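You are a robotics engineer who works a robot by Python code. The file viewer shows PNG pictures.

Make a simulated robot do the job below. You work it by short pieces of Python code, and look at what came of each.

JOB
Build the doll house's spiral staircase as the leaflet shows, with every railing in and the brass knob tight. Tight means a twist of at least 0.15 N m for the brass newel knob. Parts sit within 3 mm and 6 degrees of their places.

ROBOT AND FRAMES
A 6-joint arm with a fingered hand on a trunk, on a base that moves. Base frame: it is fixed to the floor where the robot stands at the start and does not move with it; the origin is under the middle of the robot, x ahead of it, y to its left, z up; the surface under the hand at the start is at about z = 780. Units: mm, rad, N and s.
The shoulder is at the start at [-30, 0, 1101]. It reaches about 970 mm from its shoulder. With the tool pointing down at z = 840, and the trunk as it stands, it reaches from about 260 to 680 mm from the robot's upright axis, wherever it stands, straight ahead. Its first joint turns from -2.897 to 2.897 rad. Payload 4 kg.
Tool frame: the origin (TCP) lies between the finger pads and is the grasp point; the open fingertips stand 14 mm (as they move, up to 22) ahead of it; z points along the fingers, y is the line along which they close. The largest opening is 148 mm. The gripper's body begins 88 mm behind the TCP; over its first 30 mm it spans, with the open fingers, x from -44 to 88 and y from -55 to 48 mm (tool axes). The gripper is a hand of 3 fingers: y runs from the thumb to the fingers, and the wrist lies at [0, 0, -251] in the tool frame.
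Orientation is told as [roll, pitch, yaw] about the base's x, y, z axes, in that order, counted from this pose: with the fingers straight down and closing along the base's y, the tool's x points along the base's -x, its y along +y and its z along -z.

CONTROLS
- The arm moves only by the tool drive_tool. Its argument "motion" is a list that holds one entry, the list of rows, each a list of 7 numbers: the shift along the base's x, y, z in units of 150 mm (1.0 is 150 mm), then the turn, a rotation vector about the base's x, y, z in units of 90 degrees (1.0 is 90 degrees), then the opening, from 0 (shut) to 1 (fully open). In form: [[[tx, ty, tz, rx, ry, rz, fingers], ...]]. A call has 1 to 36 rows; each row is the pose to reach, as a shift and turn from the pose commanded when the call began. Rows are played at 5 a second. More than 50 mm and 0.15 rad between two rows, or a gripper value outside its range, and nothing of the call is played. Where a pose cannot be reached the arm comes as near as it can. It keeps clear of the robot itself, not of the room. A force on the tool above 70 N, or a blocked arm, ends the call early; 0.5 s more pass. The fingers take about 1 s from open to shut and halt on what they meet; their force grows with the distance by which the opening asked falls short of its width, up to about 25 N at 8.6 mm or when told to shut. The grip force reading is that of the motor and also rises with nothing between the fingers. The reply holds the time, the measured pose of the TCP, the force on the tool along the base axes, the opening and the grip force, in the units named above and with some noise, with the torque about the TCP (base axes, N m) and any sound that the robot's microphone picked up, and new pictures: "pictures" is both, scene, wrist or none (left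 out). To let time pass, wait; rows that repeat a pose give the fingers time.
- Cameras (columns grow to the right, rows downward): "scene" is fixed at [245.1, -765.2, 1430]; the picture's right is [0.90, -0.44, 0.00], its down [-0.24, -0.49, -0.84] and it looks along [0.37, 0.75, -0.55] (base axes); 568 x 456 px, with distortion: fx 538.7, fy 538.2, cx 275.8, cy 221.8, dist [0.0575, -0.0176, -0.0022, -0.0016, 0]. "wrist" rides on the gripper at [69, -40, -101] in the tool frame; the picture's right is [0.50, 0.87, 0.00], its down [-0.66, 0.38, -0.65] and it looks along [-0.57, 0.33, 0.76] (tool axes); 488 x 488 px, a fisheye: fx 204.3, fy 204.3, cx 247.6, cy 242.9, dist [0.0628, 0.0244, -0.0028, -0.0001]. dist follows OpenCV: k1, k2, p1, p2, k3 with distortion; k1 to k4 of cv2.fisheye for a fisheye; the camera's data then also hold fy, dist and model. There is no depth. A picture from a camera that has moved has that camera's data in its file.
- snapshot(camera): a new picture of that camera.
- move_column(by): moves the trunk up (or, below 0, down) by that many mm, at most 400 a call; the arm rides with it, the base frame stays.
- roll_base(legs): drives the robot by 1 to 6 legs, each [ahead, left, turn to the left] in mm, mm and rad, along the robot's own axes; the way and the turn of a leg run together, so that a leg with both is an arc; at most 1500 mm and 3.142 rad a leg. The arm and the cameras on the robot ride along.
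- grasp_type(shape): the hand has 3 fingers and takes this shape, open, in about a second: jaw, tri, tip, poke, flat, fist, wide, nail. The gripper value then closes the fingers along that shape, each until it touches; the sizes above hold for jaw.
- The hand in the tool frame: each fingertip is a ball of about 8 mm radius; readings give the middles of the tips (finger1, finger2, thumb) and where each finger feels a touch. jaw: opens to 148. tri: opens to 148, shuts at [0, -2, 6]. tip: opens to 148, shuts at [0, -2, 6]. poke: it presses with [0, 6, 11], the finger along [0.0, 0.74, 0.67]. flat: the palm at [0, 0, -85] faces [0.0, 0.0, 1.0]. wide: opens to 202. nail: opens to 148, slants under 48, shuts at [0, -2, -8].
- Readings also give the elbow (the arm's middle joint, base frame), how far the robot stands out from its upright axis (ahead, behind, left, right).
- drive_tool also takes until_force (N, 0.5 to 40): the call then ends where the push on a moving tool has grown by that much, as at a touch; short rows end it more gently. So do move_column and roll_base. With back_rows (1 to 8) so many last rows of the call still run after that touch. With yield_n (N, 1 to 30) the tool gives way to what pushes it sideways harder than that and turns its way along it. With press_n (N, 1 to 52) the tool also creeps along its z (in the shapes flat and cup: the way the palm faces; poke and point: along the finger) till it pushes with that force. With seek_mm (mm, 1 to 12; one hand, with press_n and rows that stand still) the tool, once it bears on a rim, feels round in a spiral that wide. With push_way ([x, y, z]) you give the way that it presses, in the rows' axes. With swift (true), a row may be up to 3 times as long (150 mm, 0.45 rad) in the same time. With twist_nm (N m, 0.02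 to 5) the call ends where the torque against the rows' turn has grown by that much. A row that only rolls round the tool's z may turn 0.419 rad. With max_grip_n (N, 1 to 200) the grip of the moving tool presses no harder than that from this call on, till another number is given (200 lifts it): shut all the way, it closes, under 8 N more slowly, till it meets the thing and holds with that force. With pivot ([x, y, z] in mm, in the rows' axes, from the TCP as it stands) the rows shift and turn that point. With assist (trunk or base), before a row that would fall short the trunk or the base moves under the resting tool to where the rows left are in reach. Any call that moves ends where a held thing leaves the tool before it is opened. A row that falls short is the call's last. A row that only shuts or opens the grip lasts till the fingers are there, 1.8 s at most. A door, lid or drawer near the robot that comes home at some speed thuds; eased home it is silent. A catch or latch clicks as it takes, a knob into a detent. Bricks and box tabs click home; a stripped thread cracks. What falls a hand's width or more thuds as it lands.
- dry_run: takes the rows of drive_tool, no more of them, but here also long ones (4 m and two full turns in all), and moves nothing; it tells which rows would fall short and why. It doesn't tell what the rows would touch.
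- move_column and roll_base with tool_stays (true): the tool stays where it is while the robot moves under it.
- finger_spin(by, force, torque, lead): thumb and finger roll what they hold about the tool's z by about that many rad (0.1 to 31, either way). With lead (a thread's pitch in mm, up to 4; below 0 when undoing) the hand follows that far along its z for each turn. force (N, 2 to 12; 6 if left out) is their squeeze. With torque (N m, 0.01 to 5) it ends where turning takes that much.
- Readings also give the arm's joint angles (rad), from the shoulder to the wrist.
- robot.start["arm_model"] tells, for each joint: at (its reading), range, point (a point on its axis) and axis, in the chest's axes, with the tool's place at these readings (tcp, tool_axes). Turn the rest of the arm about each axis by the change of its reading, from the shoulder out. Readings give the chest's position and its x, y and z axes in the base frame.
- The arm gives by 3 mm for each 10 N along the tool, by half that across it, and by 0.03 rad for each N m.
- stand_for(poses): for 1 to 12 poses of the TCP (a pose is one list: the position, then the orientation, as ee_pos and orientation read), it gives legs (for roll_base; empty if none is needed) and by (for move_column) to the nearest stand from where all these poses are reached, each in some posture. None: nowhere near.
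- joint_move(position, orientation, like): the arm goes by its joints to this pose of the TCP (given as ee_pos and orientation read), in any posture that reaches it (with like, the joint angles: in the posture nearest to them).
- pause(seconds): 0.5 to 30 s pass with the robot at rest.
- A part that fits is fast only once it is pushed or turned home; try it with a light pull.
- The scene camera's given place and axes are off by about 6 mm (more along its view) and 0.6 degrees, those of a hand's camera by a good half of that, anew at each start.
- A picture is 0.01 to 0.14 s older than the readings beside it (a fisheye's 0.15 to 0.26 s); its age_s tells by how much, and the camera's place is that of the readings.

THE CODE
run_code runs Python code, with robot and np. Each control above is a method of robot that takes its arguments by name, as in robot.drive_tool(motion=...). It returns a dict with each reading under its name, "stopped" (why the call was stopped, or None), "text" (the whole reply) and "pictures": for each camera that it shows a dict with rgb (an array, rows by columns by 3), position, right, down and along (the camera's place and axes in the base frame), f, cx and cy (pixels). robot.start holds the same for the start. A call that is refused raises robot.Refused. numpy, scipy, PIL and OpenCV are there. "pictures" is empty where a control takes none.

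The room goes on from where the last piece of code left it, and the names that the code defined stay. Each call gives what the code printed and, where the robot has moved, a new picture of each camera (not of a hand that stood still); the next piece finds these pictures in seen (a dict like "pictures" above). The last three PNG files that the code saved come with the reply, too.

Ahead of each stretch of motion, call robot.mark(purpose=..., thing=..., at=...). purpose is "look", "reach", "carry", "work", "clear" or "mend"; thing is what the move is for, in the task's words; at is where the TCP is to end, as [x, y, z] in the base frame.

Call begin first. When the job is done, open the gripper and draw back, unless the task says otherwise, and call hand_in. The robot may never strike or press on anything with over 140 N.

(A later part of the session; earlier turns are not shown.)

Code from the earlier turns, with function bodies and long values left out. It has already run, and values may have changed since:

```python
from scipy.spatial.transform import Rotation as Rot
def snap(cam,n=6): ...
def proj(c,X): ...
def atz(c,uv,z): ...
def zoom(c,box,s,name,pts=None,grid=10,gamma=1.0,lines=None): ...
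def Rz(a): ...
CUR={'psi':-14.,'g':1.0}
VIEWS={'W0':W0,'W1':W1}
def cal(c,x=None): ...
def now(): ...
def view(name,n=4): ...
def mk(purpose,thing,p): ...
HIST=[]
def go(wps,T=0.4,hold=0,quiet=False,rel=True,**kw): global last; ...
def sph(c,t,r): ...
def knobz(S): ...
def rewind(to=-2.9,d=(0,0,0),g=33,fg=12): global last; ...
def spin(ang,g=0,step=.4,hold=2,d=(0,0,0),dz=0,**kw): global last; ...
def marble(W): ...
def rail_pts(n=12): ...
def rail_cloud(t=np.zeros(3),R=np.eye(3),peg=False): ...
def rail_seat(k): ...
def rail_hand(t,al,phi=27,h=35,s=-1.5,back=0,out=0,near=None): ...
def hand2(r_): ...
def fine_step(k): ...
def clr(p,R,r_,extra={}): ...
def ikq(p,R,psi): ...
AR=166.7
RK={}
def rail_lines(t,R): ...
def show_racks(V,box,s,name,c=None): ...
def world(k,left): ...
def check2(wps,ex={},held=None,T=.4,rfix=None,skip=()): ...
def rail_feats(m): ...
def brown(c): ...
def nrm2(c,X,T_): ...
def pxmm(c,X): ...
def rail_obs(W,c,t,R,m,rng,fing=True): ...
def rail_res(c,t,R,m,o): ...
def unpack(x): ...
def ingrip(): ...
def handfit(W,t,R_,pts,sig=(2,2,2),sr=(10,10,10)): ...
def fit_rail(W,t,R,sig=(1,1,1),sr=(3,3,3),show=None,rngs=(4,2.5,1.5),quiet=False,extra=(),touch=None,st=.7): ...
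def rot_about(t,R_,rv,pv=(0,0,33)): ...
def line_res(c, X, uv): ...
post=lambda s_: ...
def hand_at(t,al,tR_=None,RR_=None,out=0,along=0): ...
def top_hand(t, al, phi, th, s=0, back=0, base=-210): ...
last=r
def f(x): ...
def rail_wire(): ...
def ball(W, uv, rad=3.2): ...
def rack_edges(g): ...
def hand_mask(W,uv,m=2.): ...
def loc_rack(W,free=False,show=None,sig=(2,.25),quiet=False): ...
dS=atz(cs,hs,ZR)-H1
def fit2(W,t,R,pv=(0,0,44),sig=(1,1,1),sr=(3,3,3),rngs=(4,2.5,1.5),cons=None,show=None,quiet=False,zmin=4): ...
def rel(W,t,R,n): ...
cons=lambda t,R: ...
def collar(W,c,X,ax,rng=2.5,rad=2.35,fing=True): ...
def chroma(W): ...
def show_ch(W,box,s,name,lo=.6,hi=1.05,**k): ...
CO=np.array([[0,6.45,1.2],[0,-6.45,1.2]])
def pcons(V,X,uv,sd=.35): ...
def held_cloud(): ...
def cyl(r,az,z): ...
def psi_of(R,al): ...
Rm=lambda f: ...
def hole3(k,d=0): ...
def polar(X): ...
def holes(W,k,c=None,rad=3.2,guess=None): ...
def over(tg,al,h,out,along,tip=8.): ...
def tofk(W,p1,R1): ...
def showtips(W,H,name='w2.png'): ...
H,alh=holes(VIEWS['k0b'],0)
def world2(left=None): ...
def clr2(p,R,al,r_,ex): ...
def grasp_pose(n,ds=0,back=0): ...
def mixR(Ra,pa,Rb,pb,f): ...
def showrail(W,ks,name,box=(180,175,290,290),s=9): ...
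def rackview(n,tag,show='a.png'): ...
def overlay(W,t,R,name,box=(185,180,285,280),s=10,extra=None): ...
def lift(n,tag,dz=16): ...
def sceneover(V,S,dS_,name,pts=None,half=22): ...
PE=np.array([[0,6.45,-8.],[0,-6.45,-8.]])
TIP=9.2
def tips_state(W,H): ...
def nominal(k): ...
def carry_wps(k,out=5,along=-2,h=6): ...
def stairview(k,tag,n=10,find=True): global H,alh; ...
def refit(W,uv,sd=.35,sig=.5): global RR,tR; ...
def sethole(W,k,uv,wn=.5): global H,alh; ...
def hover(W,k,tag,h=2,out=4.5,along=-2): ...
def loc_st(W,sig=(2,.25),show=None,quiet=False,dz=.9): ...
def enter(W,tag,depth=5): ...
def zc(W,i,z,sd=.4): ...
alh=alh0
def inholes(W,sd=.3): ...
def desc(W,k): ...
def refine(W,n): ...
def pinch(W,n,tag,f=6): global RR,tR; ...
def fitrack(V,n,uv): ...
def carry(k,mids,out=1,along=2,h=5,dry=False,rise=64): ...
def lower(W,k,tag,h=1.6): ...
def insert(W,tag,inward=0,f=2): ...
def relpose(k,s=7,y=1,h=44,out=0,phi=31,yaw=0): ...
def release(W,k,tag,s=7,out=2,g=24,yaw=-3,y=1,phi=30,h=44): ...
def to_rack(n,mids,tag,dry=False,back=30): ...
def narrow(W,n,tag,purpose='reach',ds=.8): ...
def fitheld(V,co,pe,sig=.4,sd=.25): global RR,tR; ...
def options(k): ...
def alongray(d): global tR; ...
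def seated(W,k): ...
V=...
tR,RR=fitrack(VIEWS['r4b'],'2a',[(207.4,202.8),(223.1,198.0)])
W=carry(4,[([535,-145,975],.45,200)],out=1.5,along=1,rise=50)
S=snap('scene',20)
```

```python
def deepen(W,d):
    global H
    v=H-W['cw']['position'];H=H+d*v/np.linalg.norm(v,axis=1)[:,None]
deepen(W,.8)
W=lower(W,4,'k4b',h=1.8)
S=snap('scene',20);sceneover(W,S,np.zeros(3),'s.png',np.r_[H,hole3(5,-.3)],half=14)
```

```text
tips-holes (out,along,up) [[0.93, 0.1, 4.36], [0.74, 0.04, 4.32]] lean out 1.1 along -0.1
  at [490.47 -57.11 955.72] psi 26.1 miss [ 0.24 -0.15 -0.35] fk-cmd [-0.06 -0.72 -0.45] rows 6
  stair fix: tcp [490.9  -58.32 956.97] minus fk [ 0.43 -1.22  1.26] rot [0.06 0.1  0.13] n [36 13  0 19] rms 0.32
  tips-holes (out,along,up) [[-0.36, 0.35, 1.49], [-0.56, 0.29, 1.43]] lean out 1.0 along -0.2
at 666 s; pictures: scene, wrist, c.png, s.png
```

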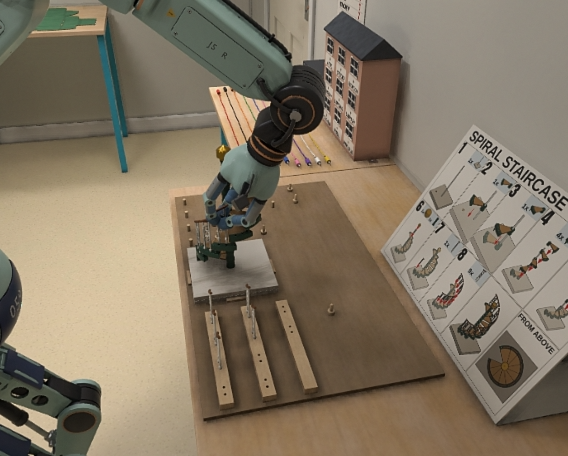

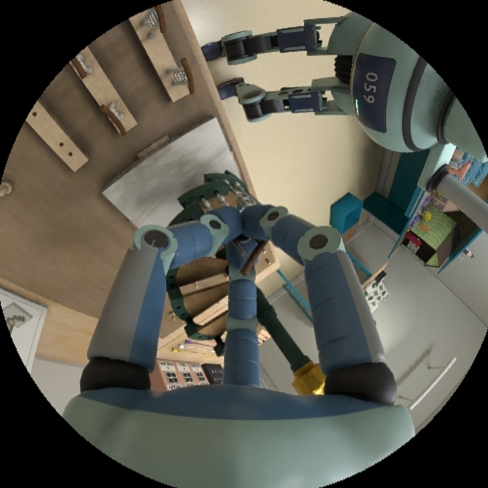

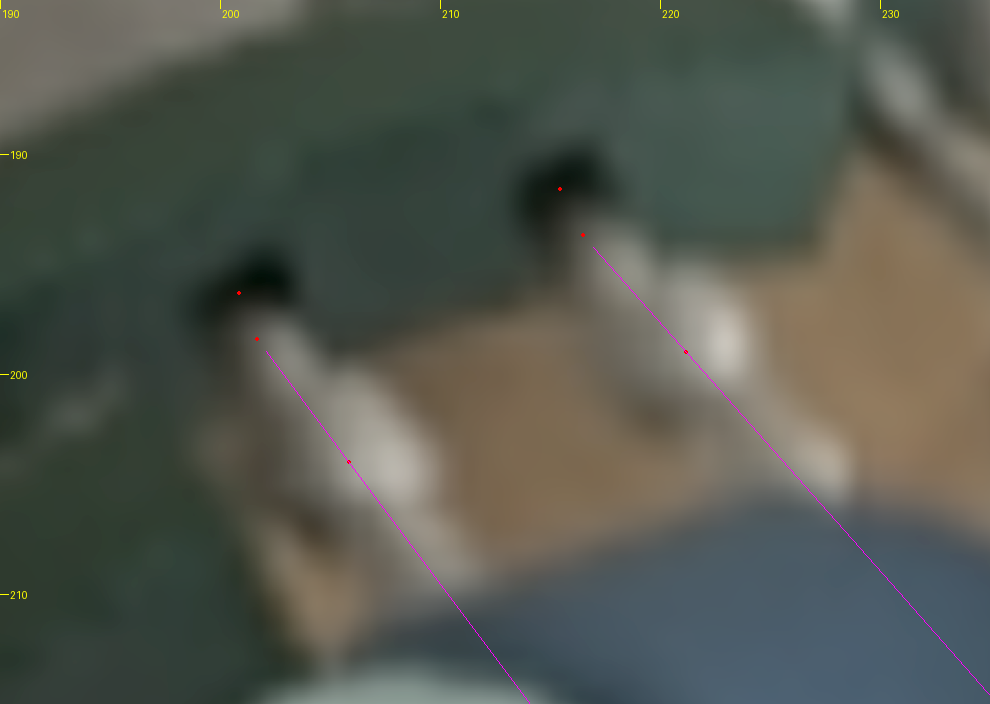

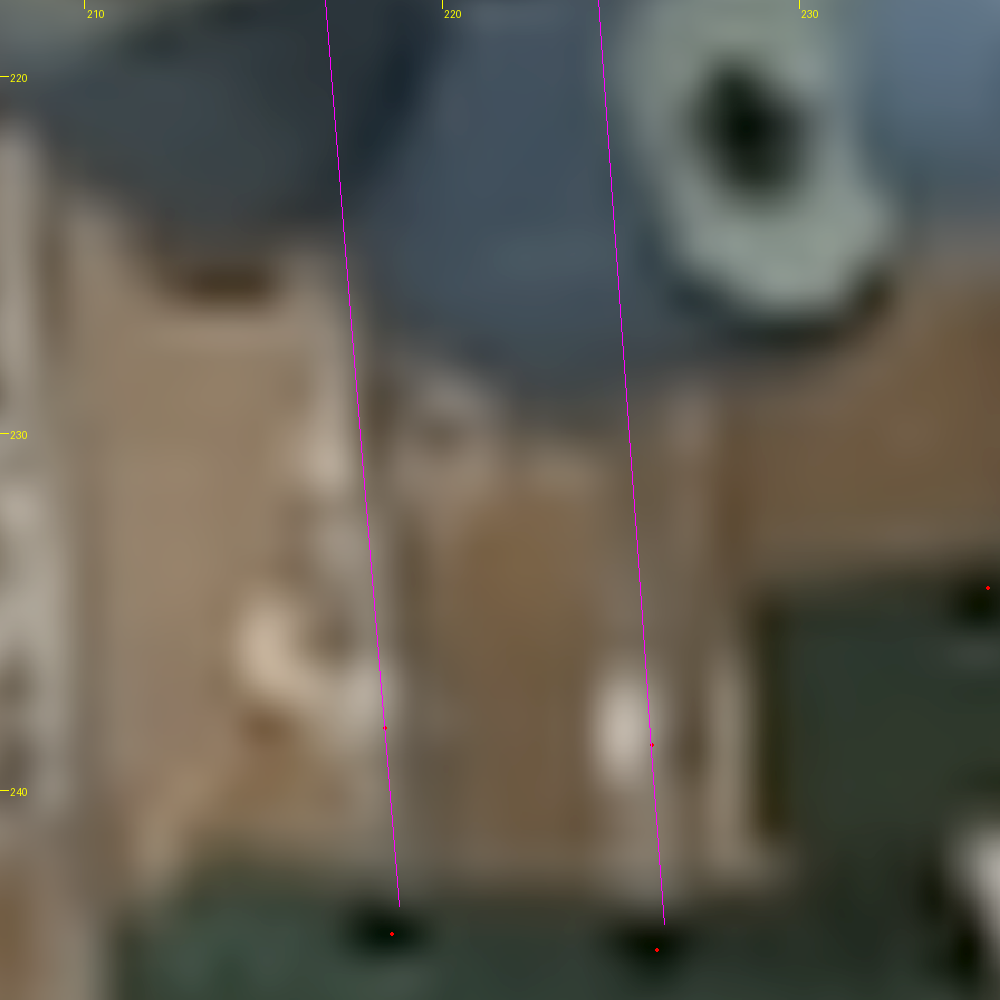

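```python
H=H+Rz(alh)@[-.15,-.1,0]
W=insert(W,'k4c')
```

```text
tips-holes (out,along,up) [[-0.21, 0.45, 1.49], [-0.41, 0.39, 1.43]] lean out 1.0 along -0.2
t:667.5 | stopped:stopped in row 6: the force on the tool changed by as much as was asked; the commanded pose now lies on the row's line, as far along as the tool got | force:[0.2, 0.8, 0.6] | torque:[-0.01, 0.03, 0.01] | grip_width:2.0 | gripper_force:5.5 | fingertips:[[3.7, 1.4, 4.5], [-4.9, 2.8, 4.4], [-0.1, -6.7, 3.6]] | joint angles:[0.22, 0.592, 0.0, 1.496, 0.185, 1.429, -2.573] {'touch': [None, [-2.9, 1.8, 4.7], None], "joints allow a turn about the tool's z of": [5.585, -0.349], 'stopped in row 6': "the force on the tool changed by as much as was asked; the commanded pose now lies on the row's line, as far along as the tool got"}
  at [489.2  -57.64 952.51] psi 26.1 miss [-0.81 -0.56  9.95] fk-cmd [0. 0. 0.] rows 11
  stair fix: tcp [489.92 -59.27 953.76] minus fk [ 0.72 -1.63  1.25] rot [0.08 0.16 0.12] n [36 12  0 19] rms 0.31
  tips-holes (out,along,up) [[1.07, 0.07, -1.73], [0.87, 0.01, -1.77]] lean out 1.1 along -0.1
at 667 s; pictures: scene, wrist, b.png, c.png
```

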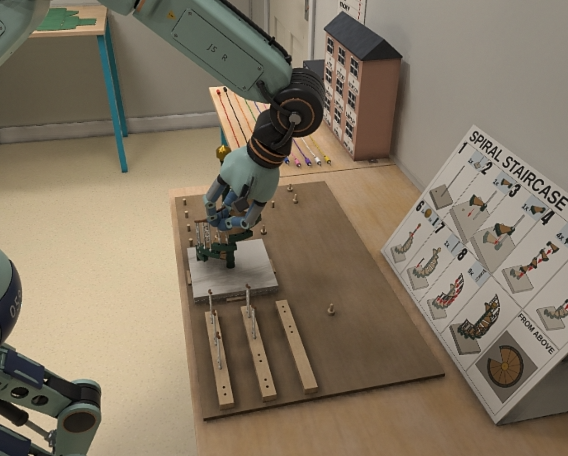

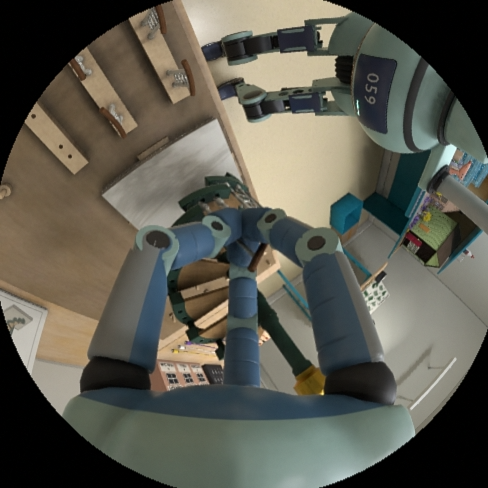

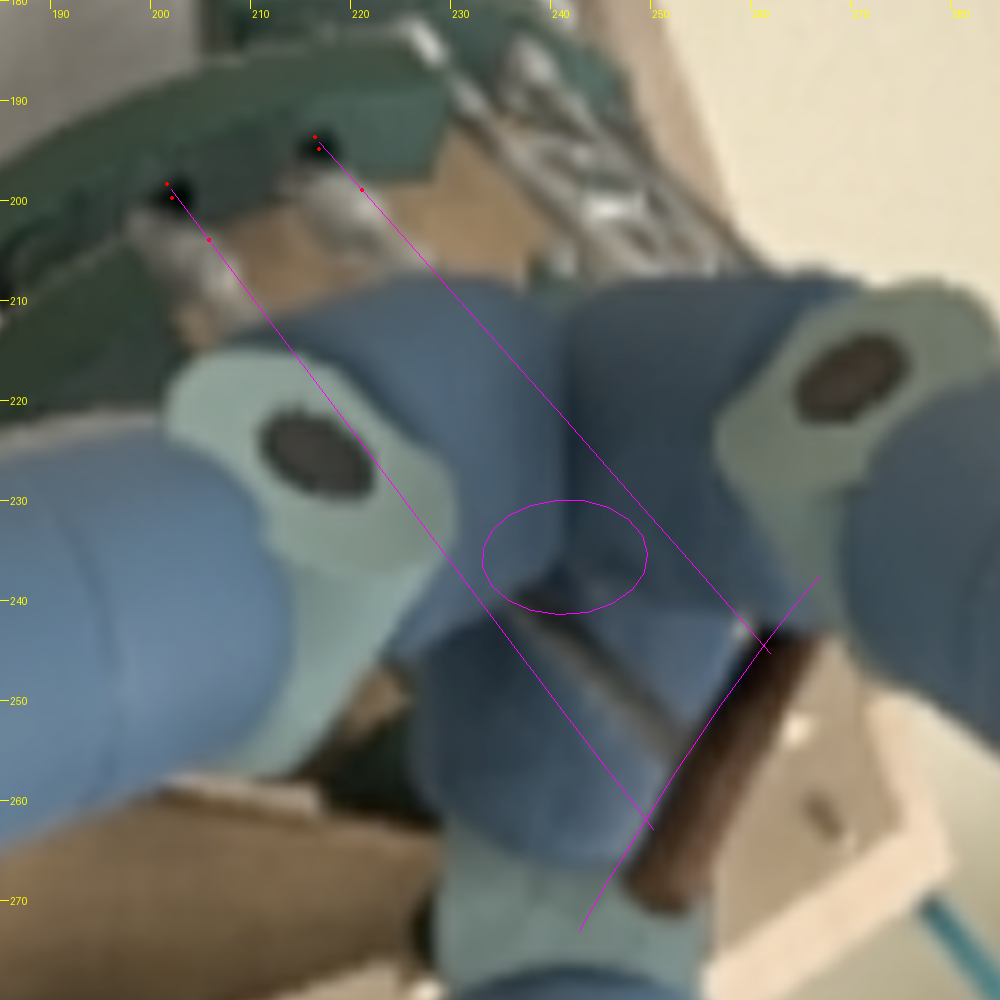

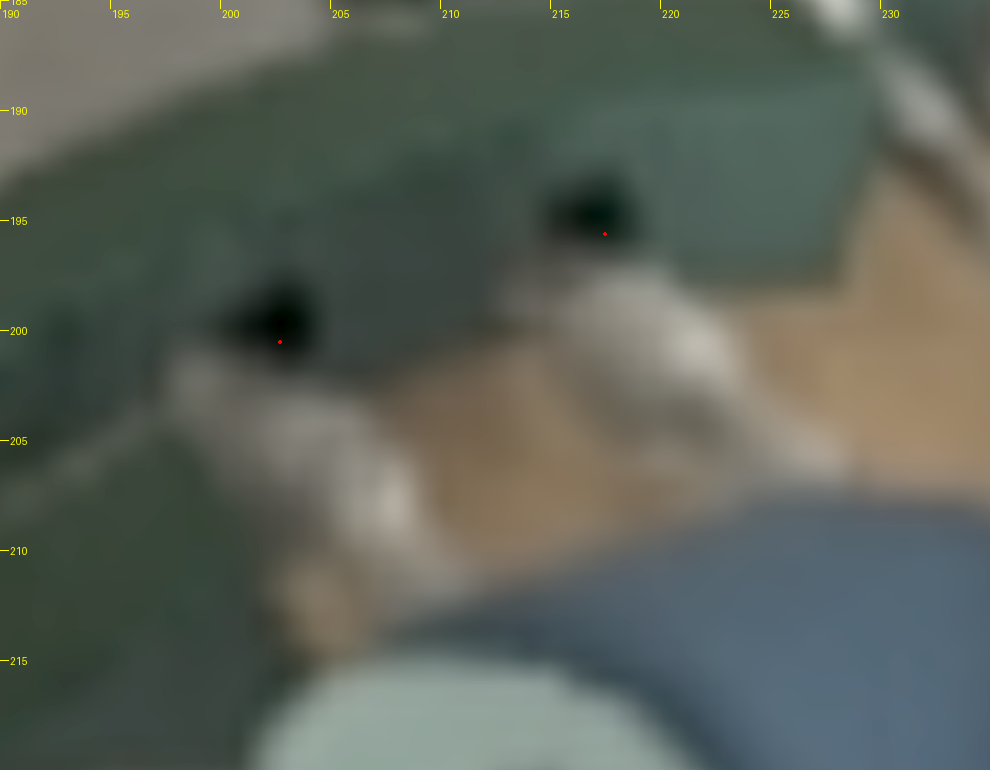

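```python
W=view('k4d',12);loc_st(W);S=snap('scene',16)
zoom(W,(190,185,235,220),22,'c.png',gamma=.7,grid=5);overlay(W,tR,RR,'b.png',extra=proj(W['cw'],H));sceneover(W,S,np.zeros(3),'s.png',np.r_[H,hole3(5,-.3)],half=14)
```

```text
stair fix: tcp [489.93 -59.27 953.75] minus fk [ 0.72 -1.63  1.25] rot [0.08 0.16 0.12] n [36 12  0 19] rms 0.31
at 667 s; pictures: c.png, b.png, s.png
```

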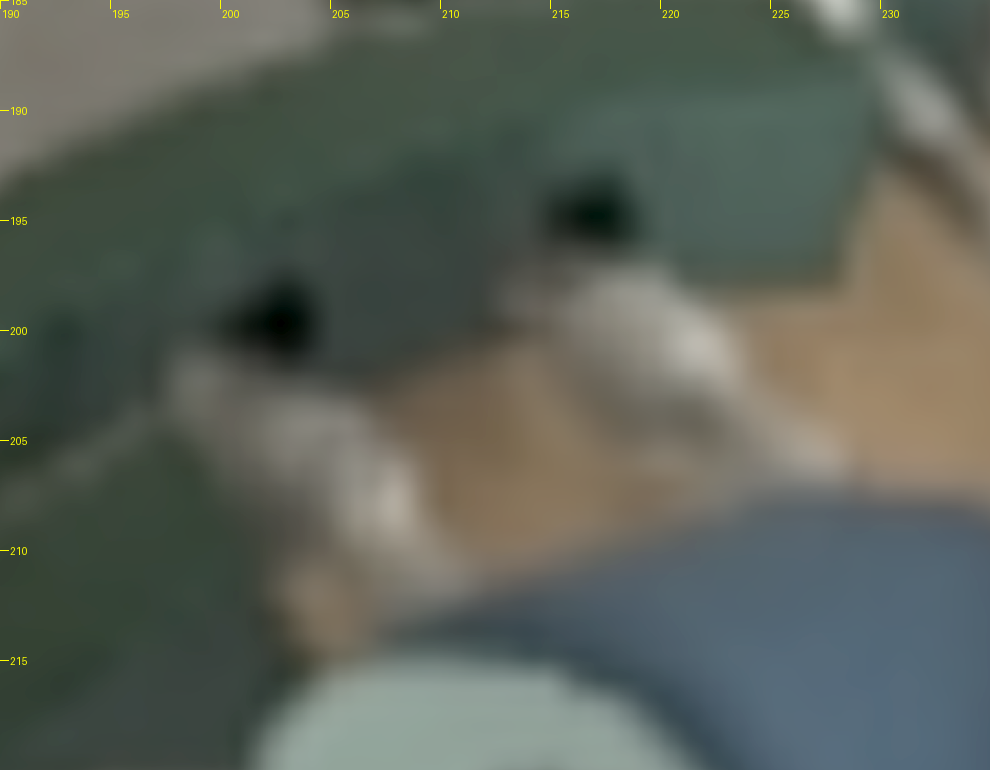

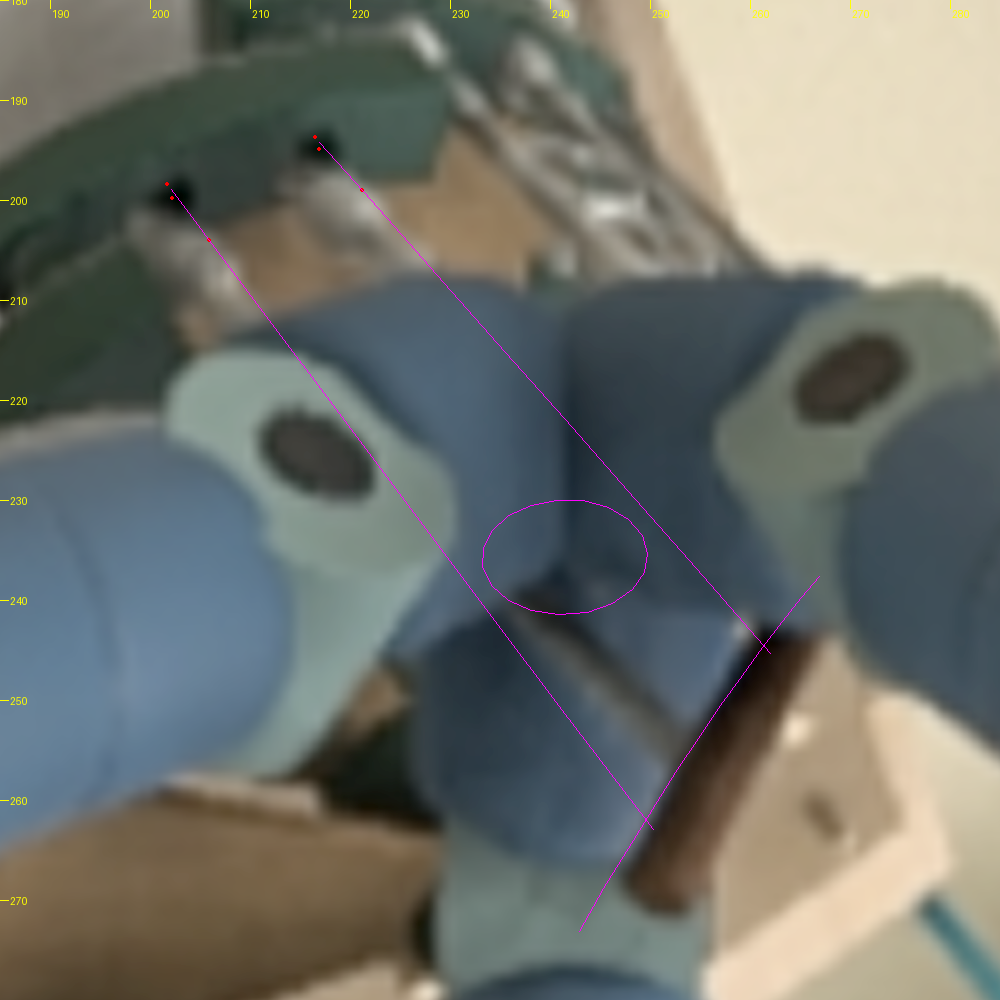

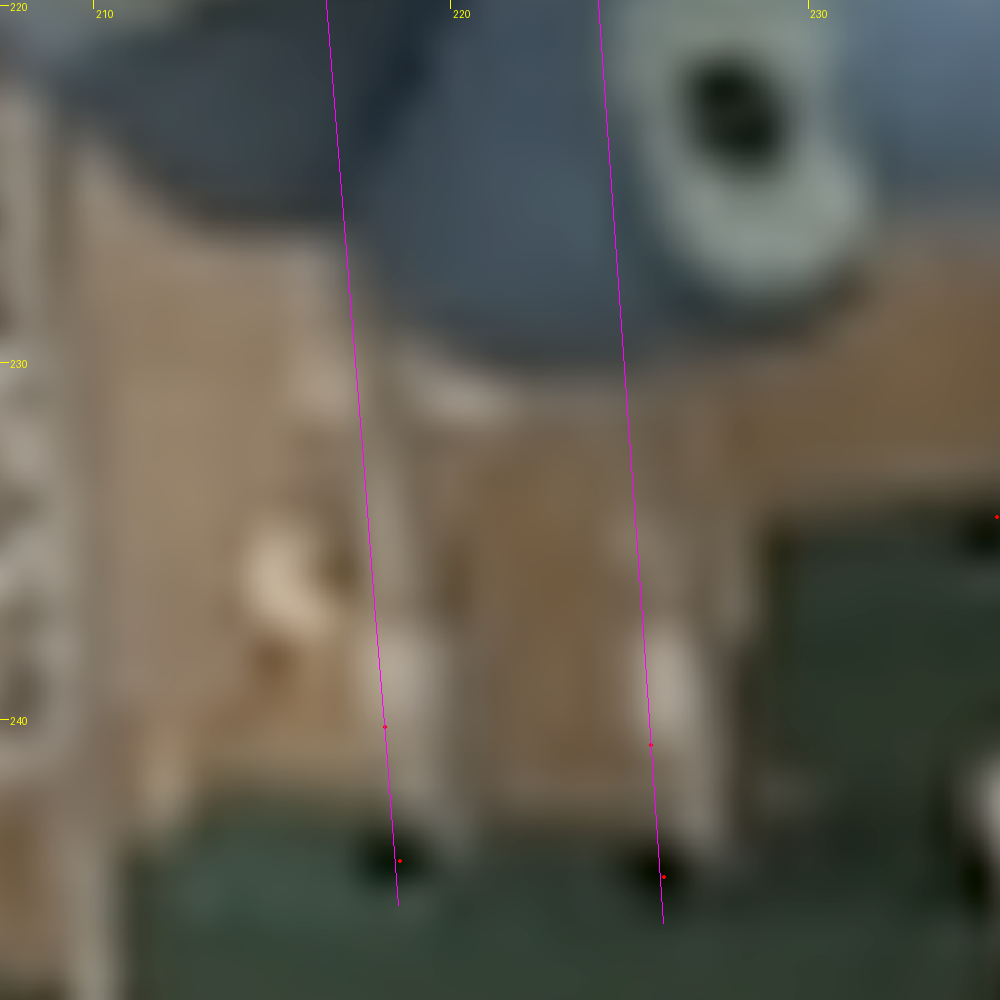

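```python
Hk=H.copy();zs=H[:,2].mean()
pc=pcons(W,np.r_[CO,PE],[(204.5,206.6),(219.7,201.7),(199.3,202.6),(214.2,198.3)],.35);z_=zc(W,1,zs,.5)
cS=cal(S);sc=lambda t,R:((proj(cS,W['pw']+(t+np.array([[0,6.45,-TIP],[0,-6.45,-TIP]])@R.T)@W['Rw'].T)-np.array([(227.3,243.8),(220.1,243.5)])-[.2,0])/.35).ravel()
R_i=RR@Rot.from_rotvec(np.radians([4,4,0])).as_matrix();t_i=tR+RR@[0,0,44]-R_i@[0,0,42.5]
tR,RR=fit2(W,t_i,R_i,pv=(0,0,43),sig=(1.5,1.5,1.5),sr=(8,8,8),rngs=(4,2.5,1.5),cons=lambda t,R:np.r_[pc(t,R),z_(t,R),sc(t,R)],zmin=46,show='f1.png')
tips_state(W,H);ingrip();ex=world2()
for out,along in((2,0),(2,-2),(4,-2),(4,-4)):
    p1,R1=over(H.mean(0),alh,-TIP,out,along,TIP);print(out,along,clr2(p1,R1,alh,8,ex),'%.1f'%(psi_of(R1,alh)-alh),np.degrees(np.arcsin(-R1[:,2]@Rz(alh)))[:2])
for h_ in HIST[-14:]:
    print(np.round(np.array(h_[0][-1][:3])*150,2),h_[1]['joint angles'],h_[1]['ee_pos'])
```

```text
fit d [ 1.88 -0.82  0.56  0.31 -0.04 -2.15] sd [0.52 0.25 0.42 0.17 0.34 1.3 ] foot sd [0.37 0.23 0.42] n 9 [False  True] 1 cost 7.3 w 1.95
  tips-holes (out,along,up) [[-0.22, 3.09, 0.91], [-0.96, 3.08, -0.06]] lean out 5.0 along -4.5
  tips [[6.4, -2.0, 45.1], [-1.7, 0.6, 43.5], [7.3, 5.8, 40.8]] touch [None, [0.6, 0.3, 43.3], None]
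  foot [494.1  -51.05 905.86] yaw 235.4 lean out 5.1 along -4.1
2 0 {'R3': (3.9, 1)} -210.0 [ 1.95 34.54]
2 -2 {'R3': (2.6, 1)} -210.1 [ 1.99 32.54]
4 -2 {'R3': (4.3, 1)} -209.5 [ 3.68 32.54]
4 -4 {'R3': (3.4, 1)} -209.6 [ 3.75 30.54]
[ 4.13 -0.44 -0.82] [0.634, 0.838, 0.0, 1.391, 0.538, 1.187, -2.007] [478.6, -234.2, 850.0]
[-2.46  0.21  1.33] [0.637, 0.834, 0.0, 1.398, 0.538, 1.185, -2.011] [476.3, -234.3, 851.1]
[ 0.67 -0.03 -0.05] [0.637, 0.843, 0.0, 1.382, 0.536, 1.204, -2.011] [476.8, -234.5, 851.5]
[ 0. -0. 16.] [0.641, 0.812, 0.0, 1.389, 0.531, 1.223, -2.0] [477.5, -233.7, 867.6]
[ -7.96 202.12  73.85] [0.314, 0.48, 0.0, 1.772, 0.449, 1.215, -2.293] [467.2, -31.6, 942.0]
[ 0.07 -1.5  -2.73] [0.316, 0.487, 0.0, 1.768, 0.449, 1.213, -2.297] [468.9, -31.2, 939.7]
[  0.35  -0.3  -13.75] [0.314, 0.508, 0.0, 1.772, 0.454, 1.19, -2.307] [469.8, -31.6, 926.7]
[-0.63 -1.77  0.34] [0.302, 0.497, 0.0, 1.772, 0.414, 1.176, -2.3] [468.0, -35.0, 928.0]
[  90.83 -115.13  -77.14] [0.44, 0.819, 0.0, 1.396, 0.593, 1.121, -1.859] [559.2, -148.6, 852.4]
[ 1.43 -1.81 -1.05] [0.442, 0.827, 0.0, 1.379, 0.59, 1.129, -1.855] [560.8, -153.0, 851.6]
[ 0.  0. 16.] [0.442, 0.799, 0.0, 1.384, 0.585, 1.147, -1.841] [561.0, -152.2, 865.8]
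[-70.6   93.92  93.12] [0.22, 0.583, 0.0, 1.492, 0.185, 1.44, -2.571] [490.1, -58.0, 959.8]
[ 0.38  0.75 -2.54] [0.218, 0.588, 0.0, 1.492, 0.185, 1.435, -2.569] [491.4, -56.5, 956.0]
[ -0.45   0.03 -13.16] [0.22, 0.592, 0.0, 1.496, 0.185, 1.429, -2.573] [489.6, -56.5, 953.8]
at 667 s; pictures: f1.png
```

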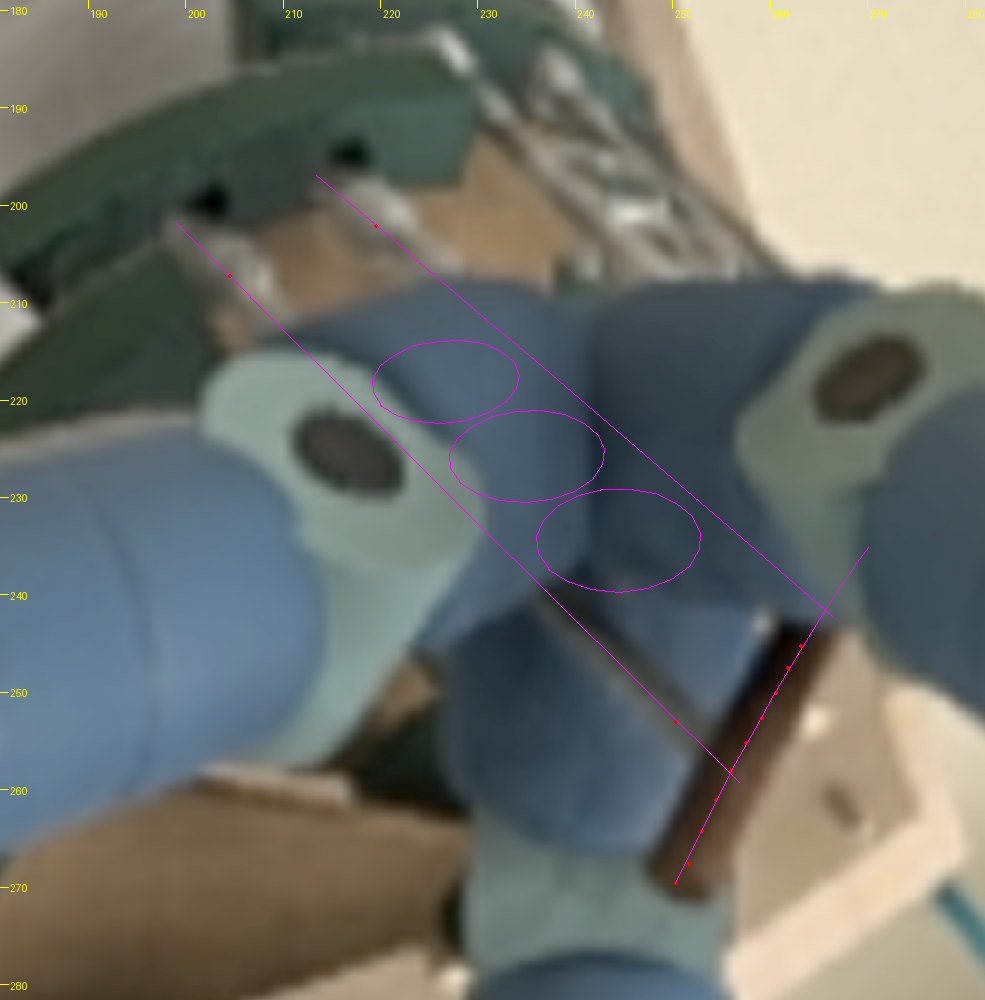

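```python
def hover(W,k,tag,h=1.2,out=2,along=-1,purpose='mend'):
    p1,R1=tofk(W,*over(H.mean(0),alh,h,out,along,TIP));p,R=now();print('  move',(p1-p)@Rz(alh),np.degrees(Rot.from_matrix(R1@R.T).as_rotvec())@Rz(alh))
    mk(purpose,'railing',p1);go([dict(p=p+[0,0,1.],v=8),dict(p=p1,R=R1,psi=CUR['psi'],v=12,w=.12)],hold=2,quiet=True)
    return look(tag)
def look(tag,box=(190,183,235,215)):
    W=view(tag,10);loc_st(W);tips_state(W,H);overlay(W,tR,RR,'c.png',box=box,s=22,extra=proj(W['cw'],H));return W
W=hover(W,4,'k4e',h=1.6,out=2,along=-.5);print(last['touch'],last['grip_width'])
S=snap('scene',16);sceneover(W,S,np.zeros(3),'s.png',np.r_[H,hole3(5,-.3)],half=14)
```

```text
move [-2.47  1.06  1.54] [-3.82 -3.1   3.13]
  at [491.94 -56.03 954.65] psi 28.1 miss [0.53 0.07 0.6 ] fk-cmd [0.53 0.07 0.6 ] rows 10
  stair fix: tcp [492.85 -57.85 956.09] minus fk [ 0.91 -1.82  1.44] rot [0.08 0.03 0.05] n [36 11  0 17] rms 0.12
  tips-holes (out,along,up) [[-0.48, 0.75, 2.47], [-0.52, 0.69, 2.34]] lean out 2.2 along -0.5
[None, [-1.4, 2.1, 4.5], None] 1.3
at 670 s; pictures: scene, wrist, c.png, s.png
```

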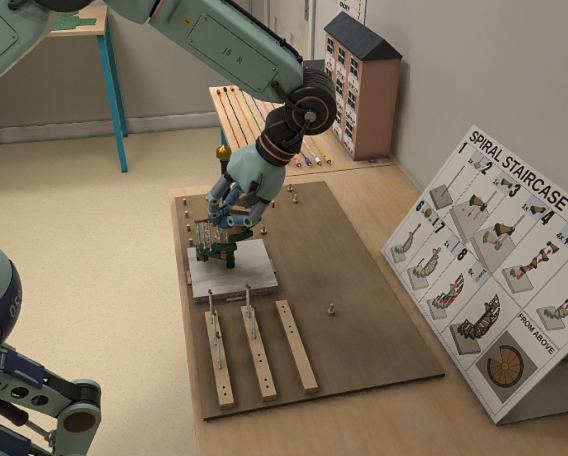

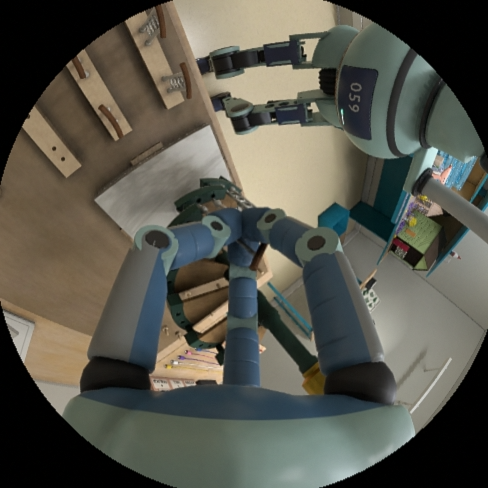

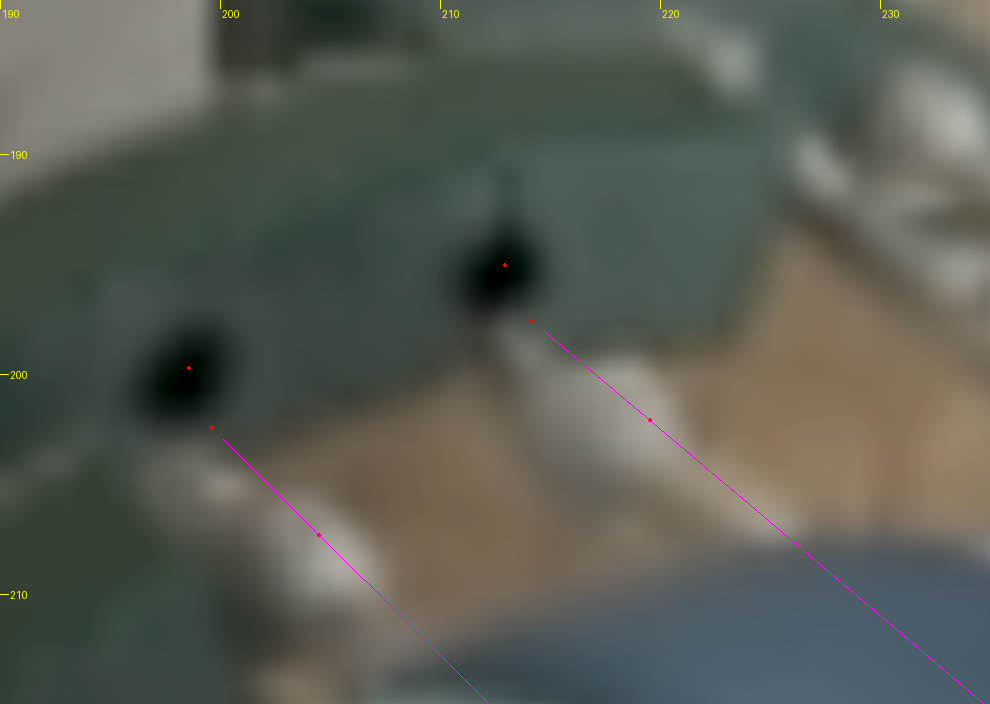

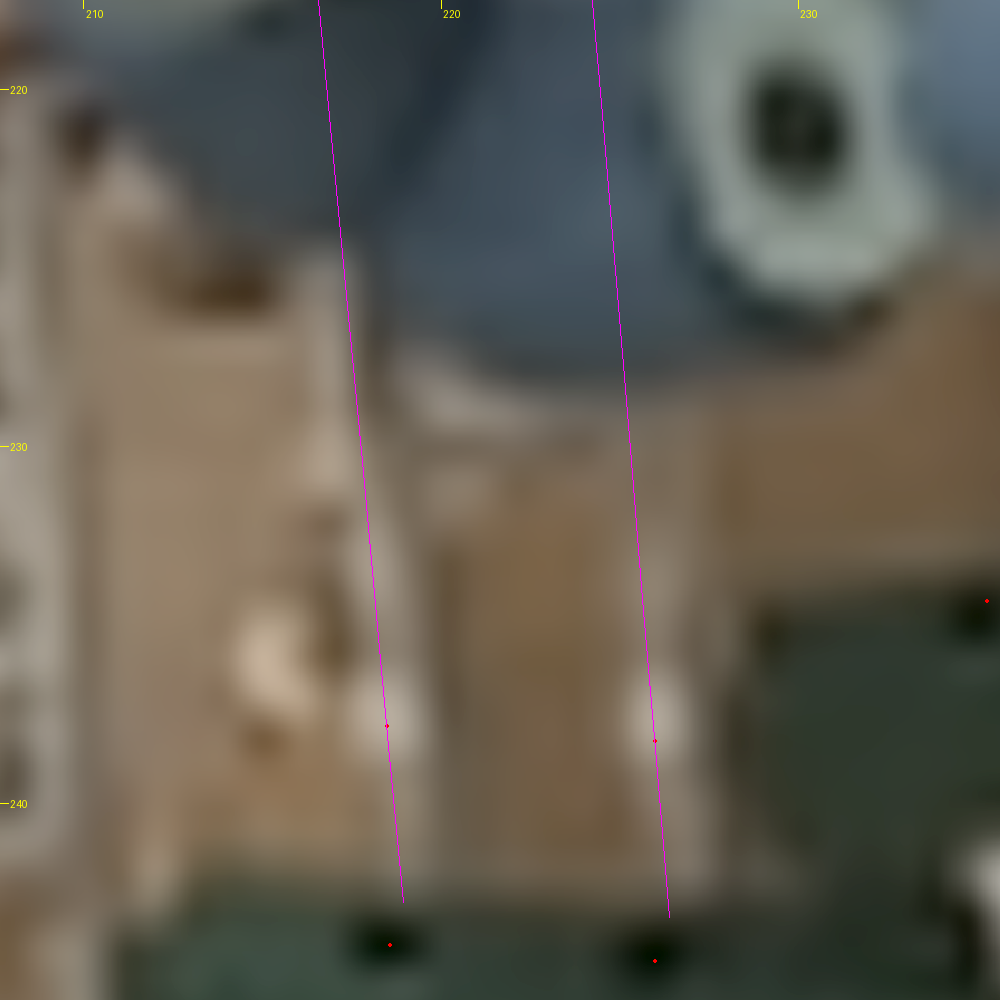

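```python
def fitboth(W,S,co,pe,sc_uv=None,sig=.6,off=(.2,0)):
    global tR,RR
    pc=pcons(W,np.r_[CO,PE],list(co)+list(pe),.35);cS=cal(S)
    sc=(lambda t,R:((proj(cS,W['pw']+(t+np.array([[0,6.45,-TIP],[0,-6.45,-TIP]])@R.T)@W['Rw'].T)-np.array(sc_uv)-off)/[.4,.6]).ravel()) if sc_uv else (lambda t,R:[])
    tR,RR=fit2(W,tR,RR,pv=(0,0,43),sig=(sig,sig,sig),sr=(6,6,6),rngs=(3.5,2.5,1.5),cons=lambda t,R:np.r_[pc(t,R),sc(t,R)],zmin=46);return tips_state(W,H)
def rehole(W,uv):
    global H
    d=np.mean([np.ravel(atz(W['cw'],np.array(q,float),h[2]))-h for q,h in zip(uv,H)],0);H=H+d
rehole(W,[(198.3,200.1),(212.7,195.4)])
fitboth(W,S,[(203.4,209.0),(217.9,203.4)],[(198.4,204.9),(213.1,199.8)],[(227.1,242.7),(219.6,242.4)])
def shift(W,tag,h,purpose='mend',gain=1.):
    e=tips_state(W,H).mean(0);p,R=now();d=-(Rz(alh)@[gain*e[0],gain*e[1],e[2]-h])
    mk(purpose,'railing',p+d);go([dict(p=p+d,v=8)],hold=1,quiet=True);return look(tag)
W=shift(W,'k4f',1.2);print(last['touch'],last['grip_width'])
S=snap('scene',16);sceneover(W,S,np.zeros(3),'s.png',np.r_[H,hole3(5,-.3)],half=14)
```

```text
fit d [ 0.05 -0.08 -0.06  1.65  1.65  0.65] sd [0.41 0.23 0.36 0.19 0.3  1.25] foot sd [0.28 0.21 0.36] n 7 [False  True] 0 cost 2.5 w 1.95
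  tips-holes (out,along,up) [[-1.75, 1.88, 2.72], [-1.67, 1.83, 2.21]] lean out 3.9 along -2.2
  tips-holes (out,along,up) [[-1.75, 1.88, 2.72], [-1.67, 1.83, 2.21]] lean out 3.9 along -2.2
  at [490.34 -56.87 954.18] psi 28.1 miss [ 0.87 -0.37  0.8 ] fk-cmd [ 1.4 -0.3  1.4] rows 5
  stair fix: tcp [490.73 -57.9  955.26] minus fk [ 0.4  -1.02  1.08] rot [0.03 0.07 0.05] n [36 10  0 18] rms 0.19
  tips-holes (out,along,up) [[-0.59, 0.21, 1.91], [-0.51, 0.15, 1.37]] lean out 3.9 along -2.3
[None, [-1.7, 0.1, 5.2], None] 1.3
at 671 s; pictures: scene, wrist, c.png, s.png
```

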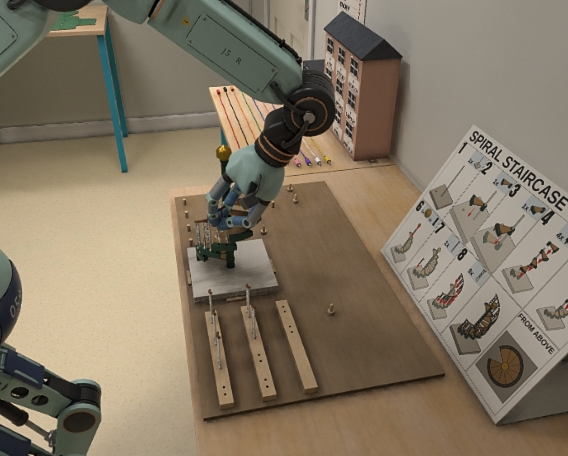

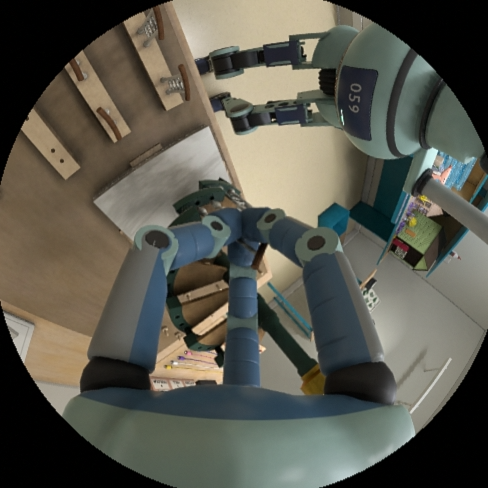

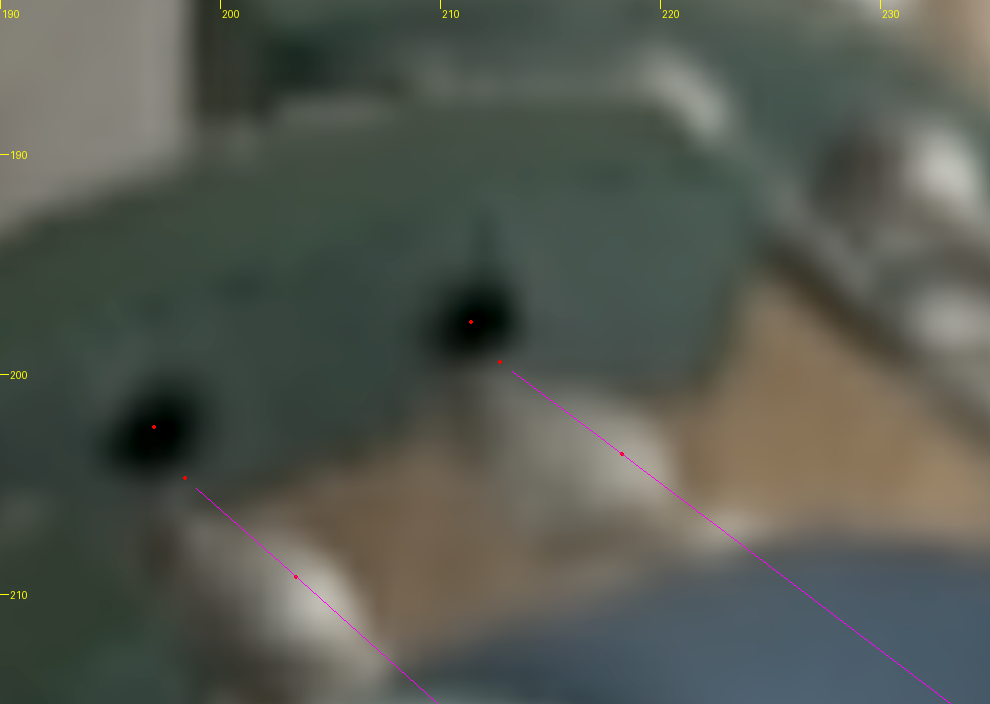

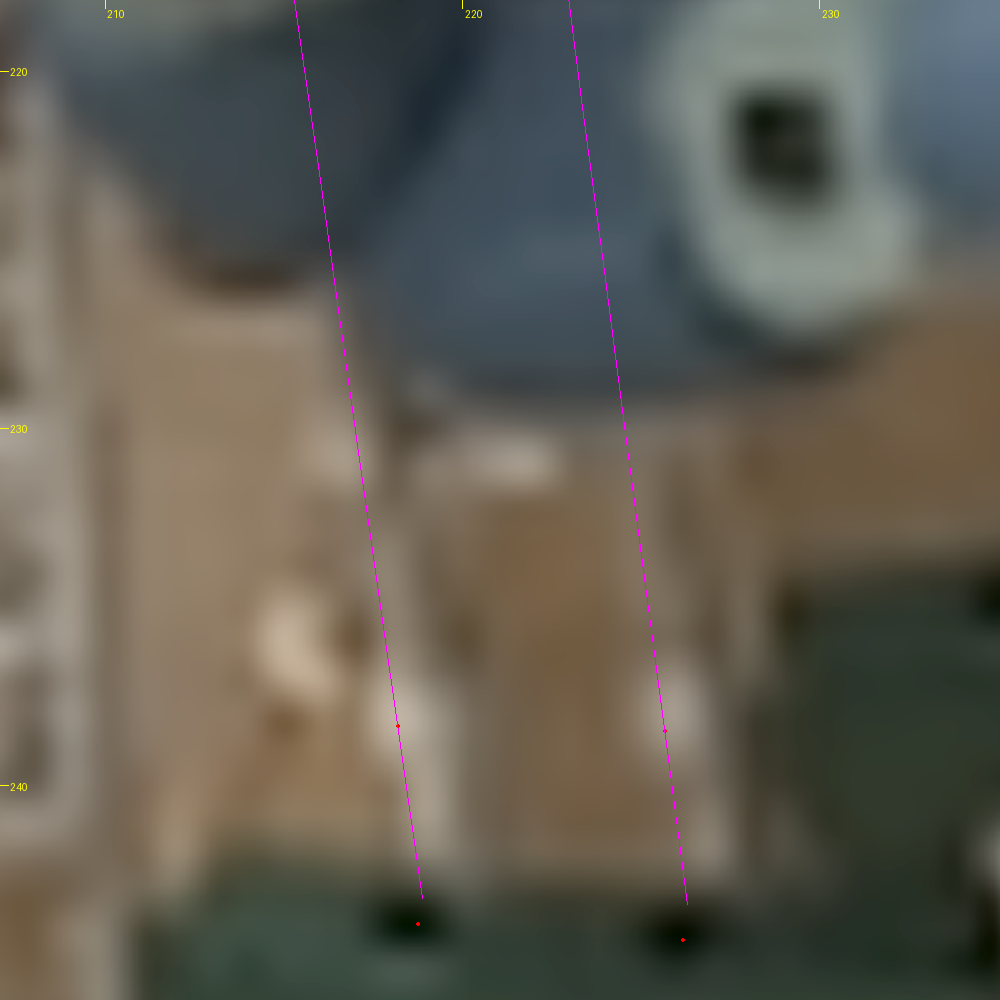

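```python
fitboth(W,S,[(202.6,210.7),(216.7,205.0)],[(197.8,207.4),(211.7,201.8)],[(227.4,242.8),(219.8,242.6)])
ex=world2()
p1,R1=over(H.mean(0)+Rz(alh)@[1,-.8,0],alh,2.2,2,-.5,TIP);print(clr2(p1,R1,alh,8,ex),np.degrees(np.arcsin(-R1[:,2]@Rz(alh)))[:2])
p1,R1=tofk(W,p1,R1);mk('mend','railing',p1)
go([dict(p=p1,R=R1,psi=CUR['psi'],t=2.2)],hold=3,quiet=True);W=look('k4g',box=(188,188,233,220));print(last['touch'],last['grip_width'])
overlay(W,tR,RR,'b.png',extra=proj(W['cw'],H));S=snap('scene',16);sceneover(W,S,np.zeros(3),'s.png',np.r_[H,hole3(5,-.3)],half=14)
```

```text
fit d [ 0.02 -0.14 -0.12  1.65  1.77  1.86] sd [0.4  0.24 0.37 0.19 0.31 1.28] foot sd [0.29 0.22 0.37] n 8 [False  True] 1 cost 9.3 w 1.99
  tips-holes (out,along,up) [[-2.41, 1.52, 2.19], [-1.95, 1.5, 1.26]] lean out 5.7 along -3.9
{'R3': (5.1, 1)} [ 0.63 37.37]
  at [490.54 -56.99 954.63] psi 24.9 miss [-0.7   0.09 -0.42] fk-cmd [ 0.71 -0.21  0.98] rows 16
  stair fix: tcp [490.55 -58.45 955.67] minus fk [ 0.01 -1.47  1.04] rot [ 0.02  0.06 -0.02] n [36  7  0 17] rms 0.13
  tips-holes (out,along,up) [[2.04, -1.55, 1.78], [2.1, -1.62, 1.66]] lean out 1.8 along -0.5
[None, [-1.9, 2.6, 5.1], None] 0.0
at 674 s; pictures: scene, wrist, c.png, b.png, s.png
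```

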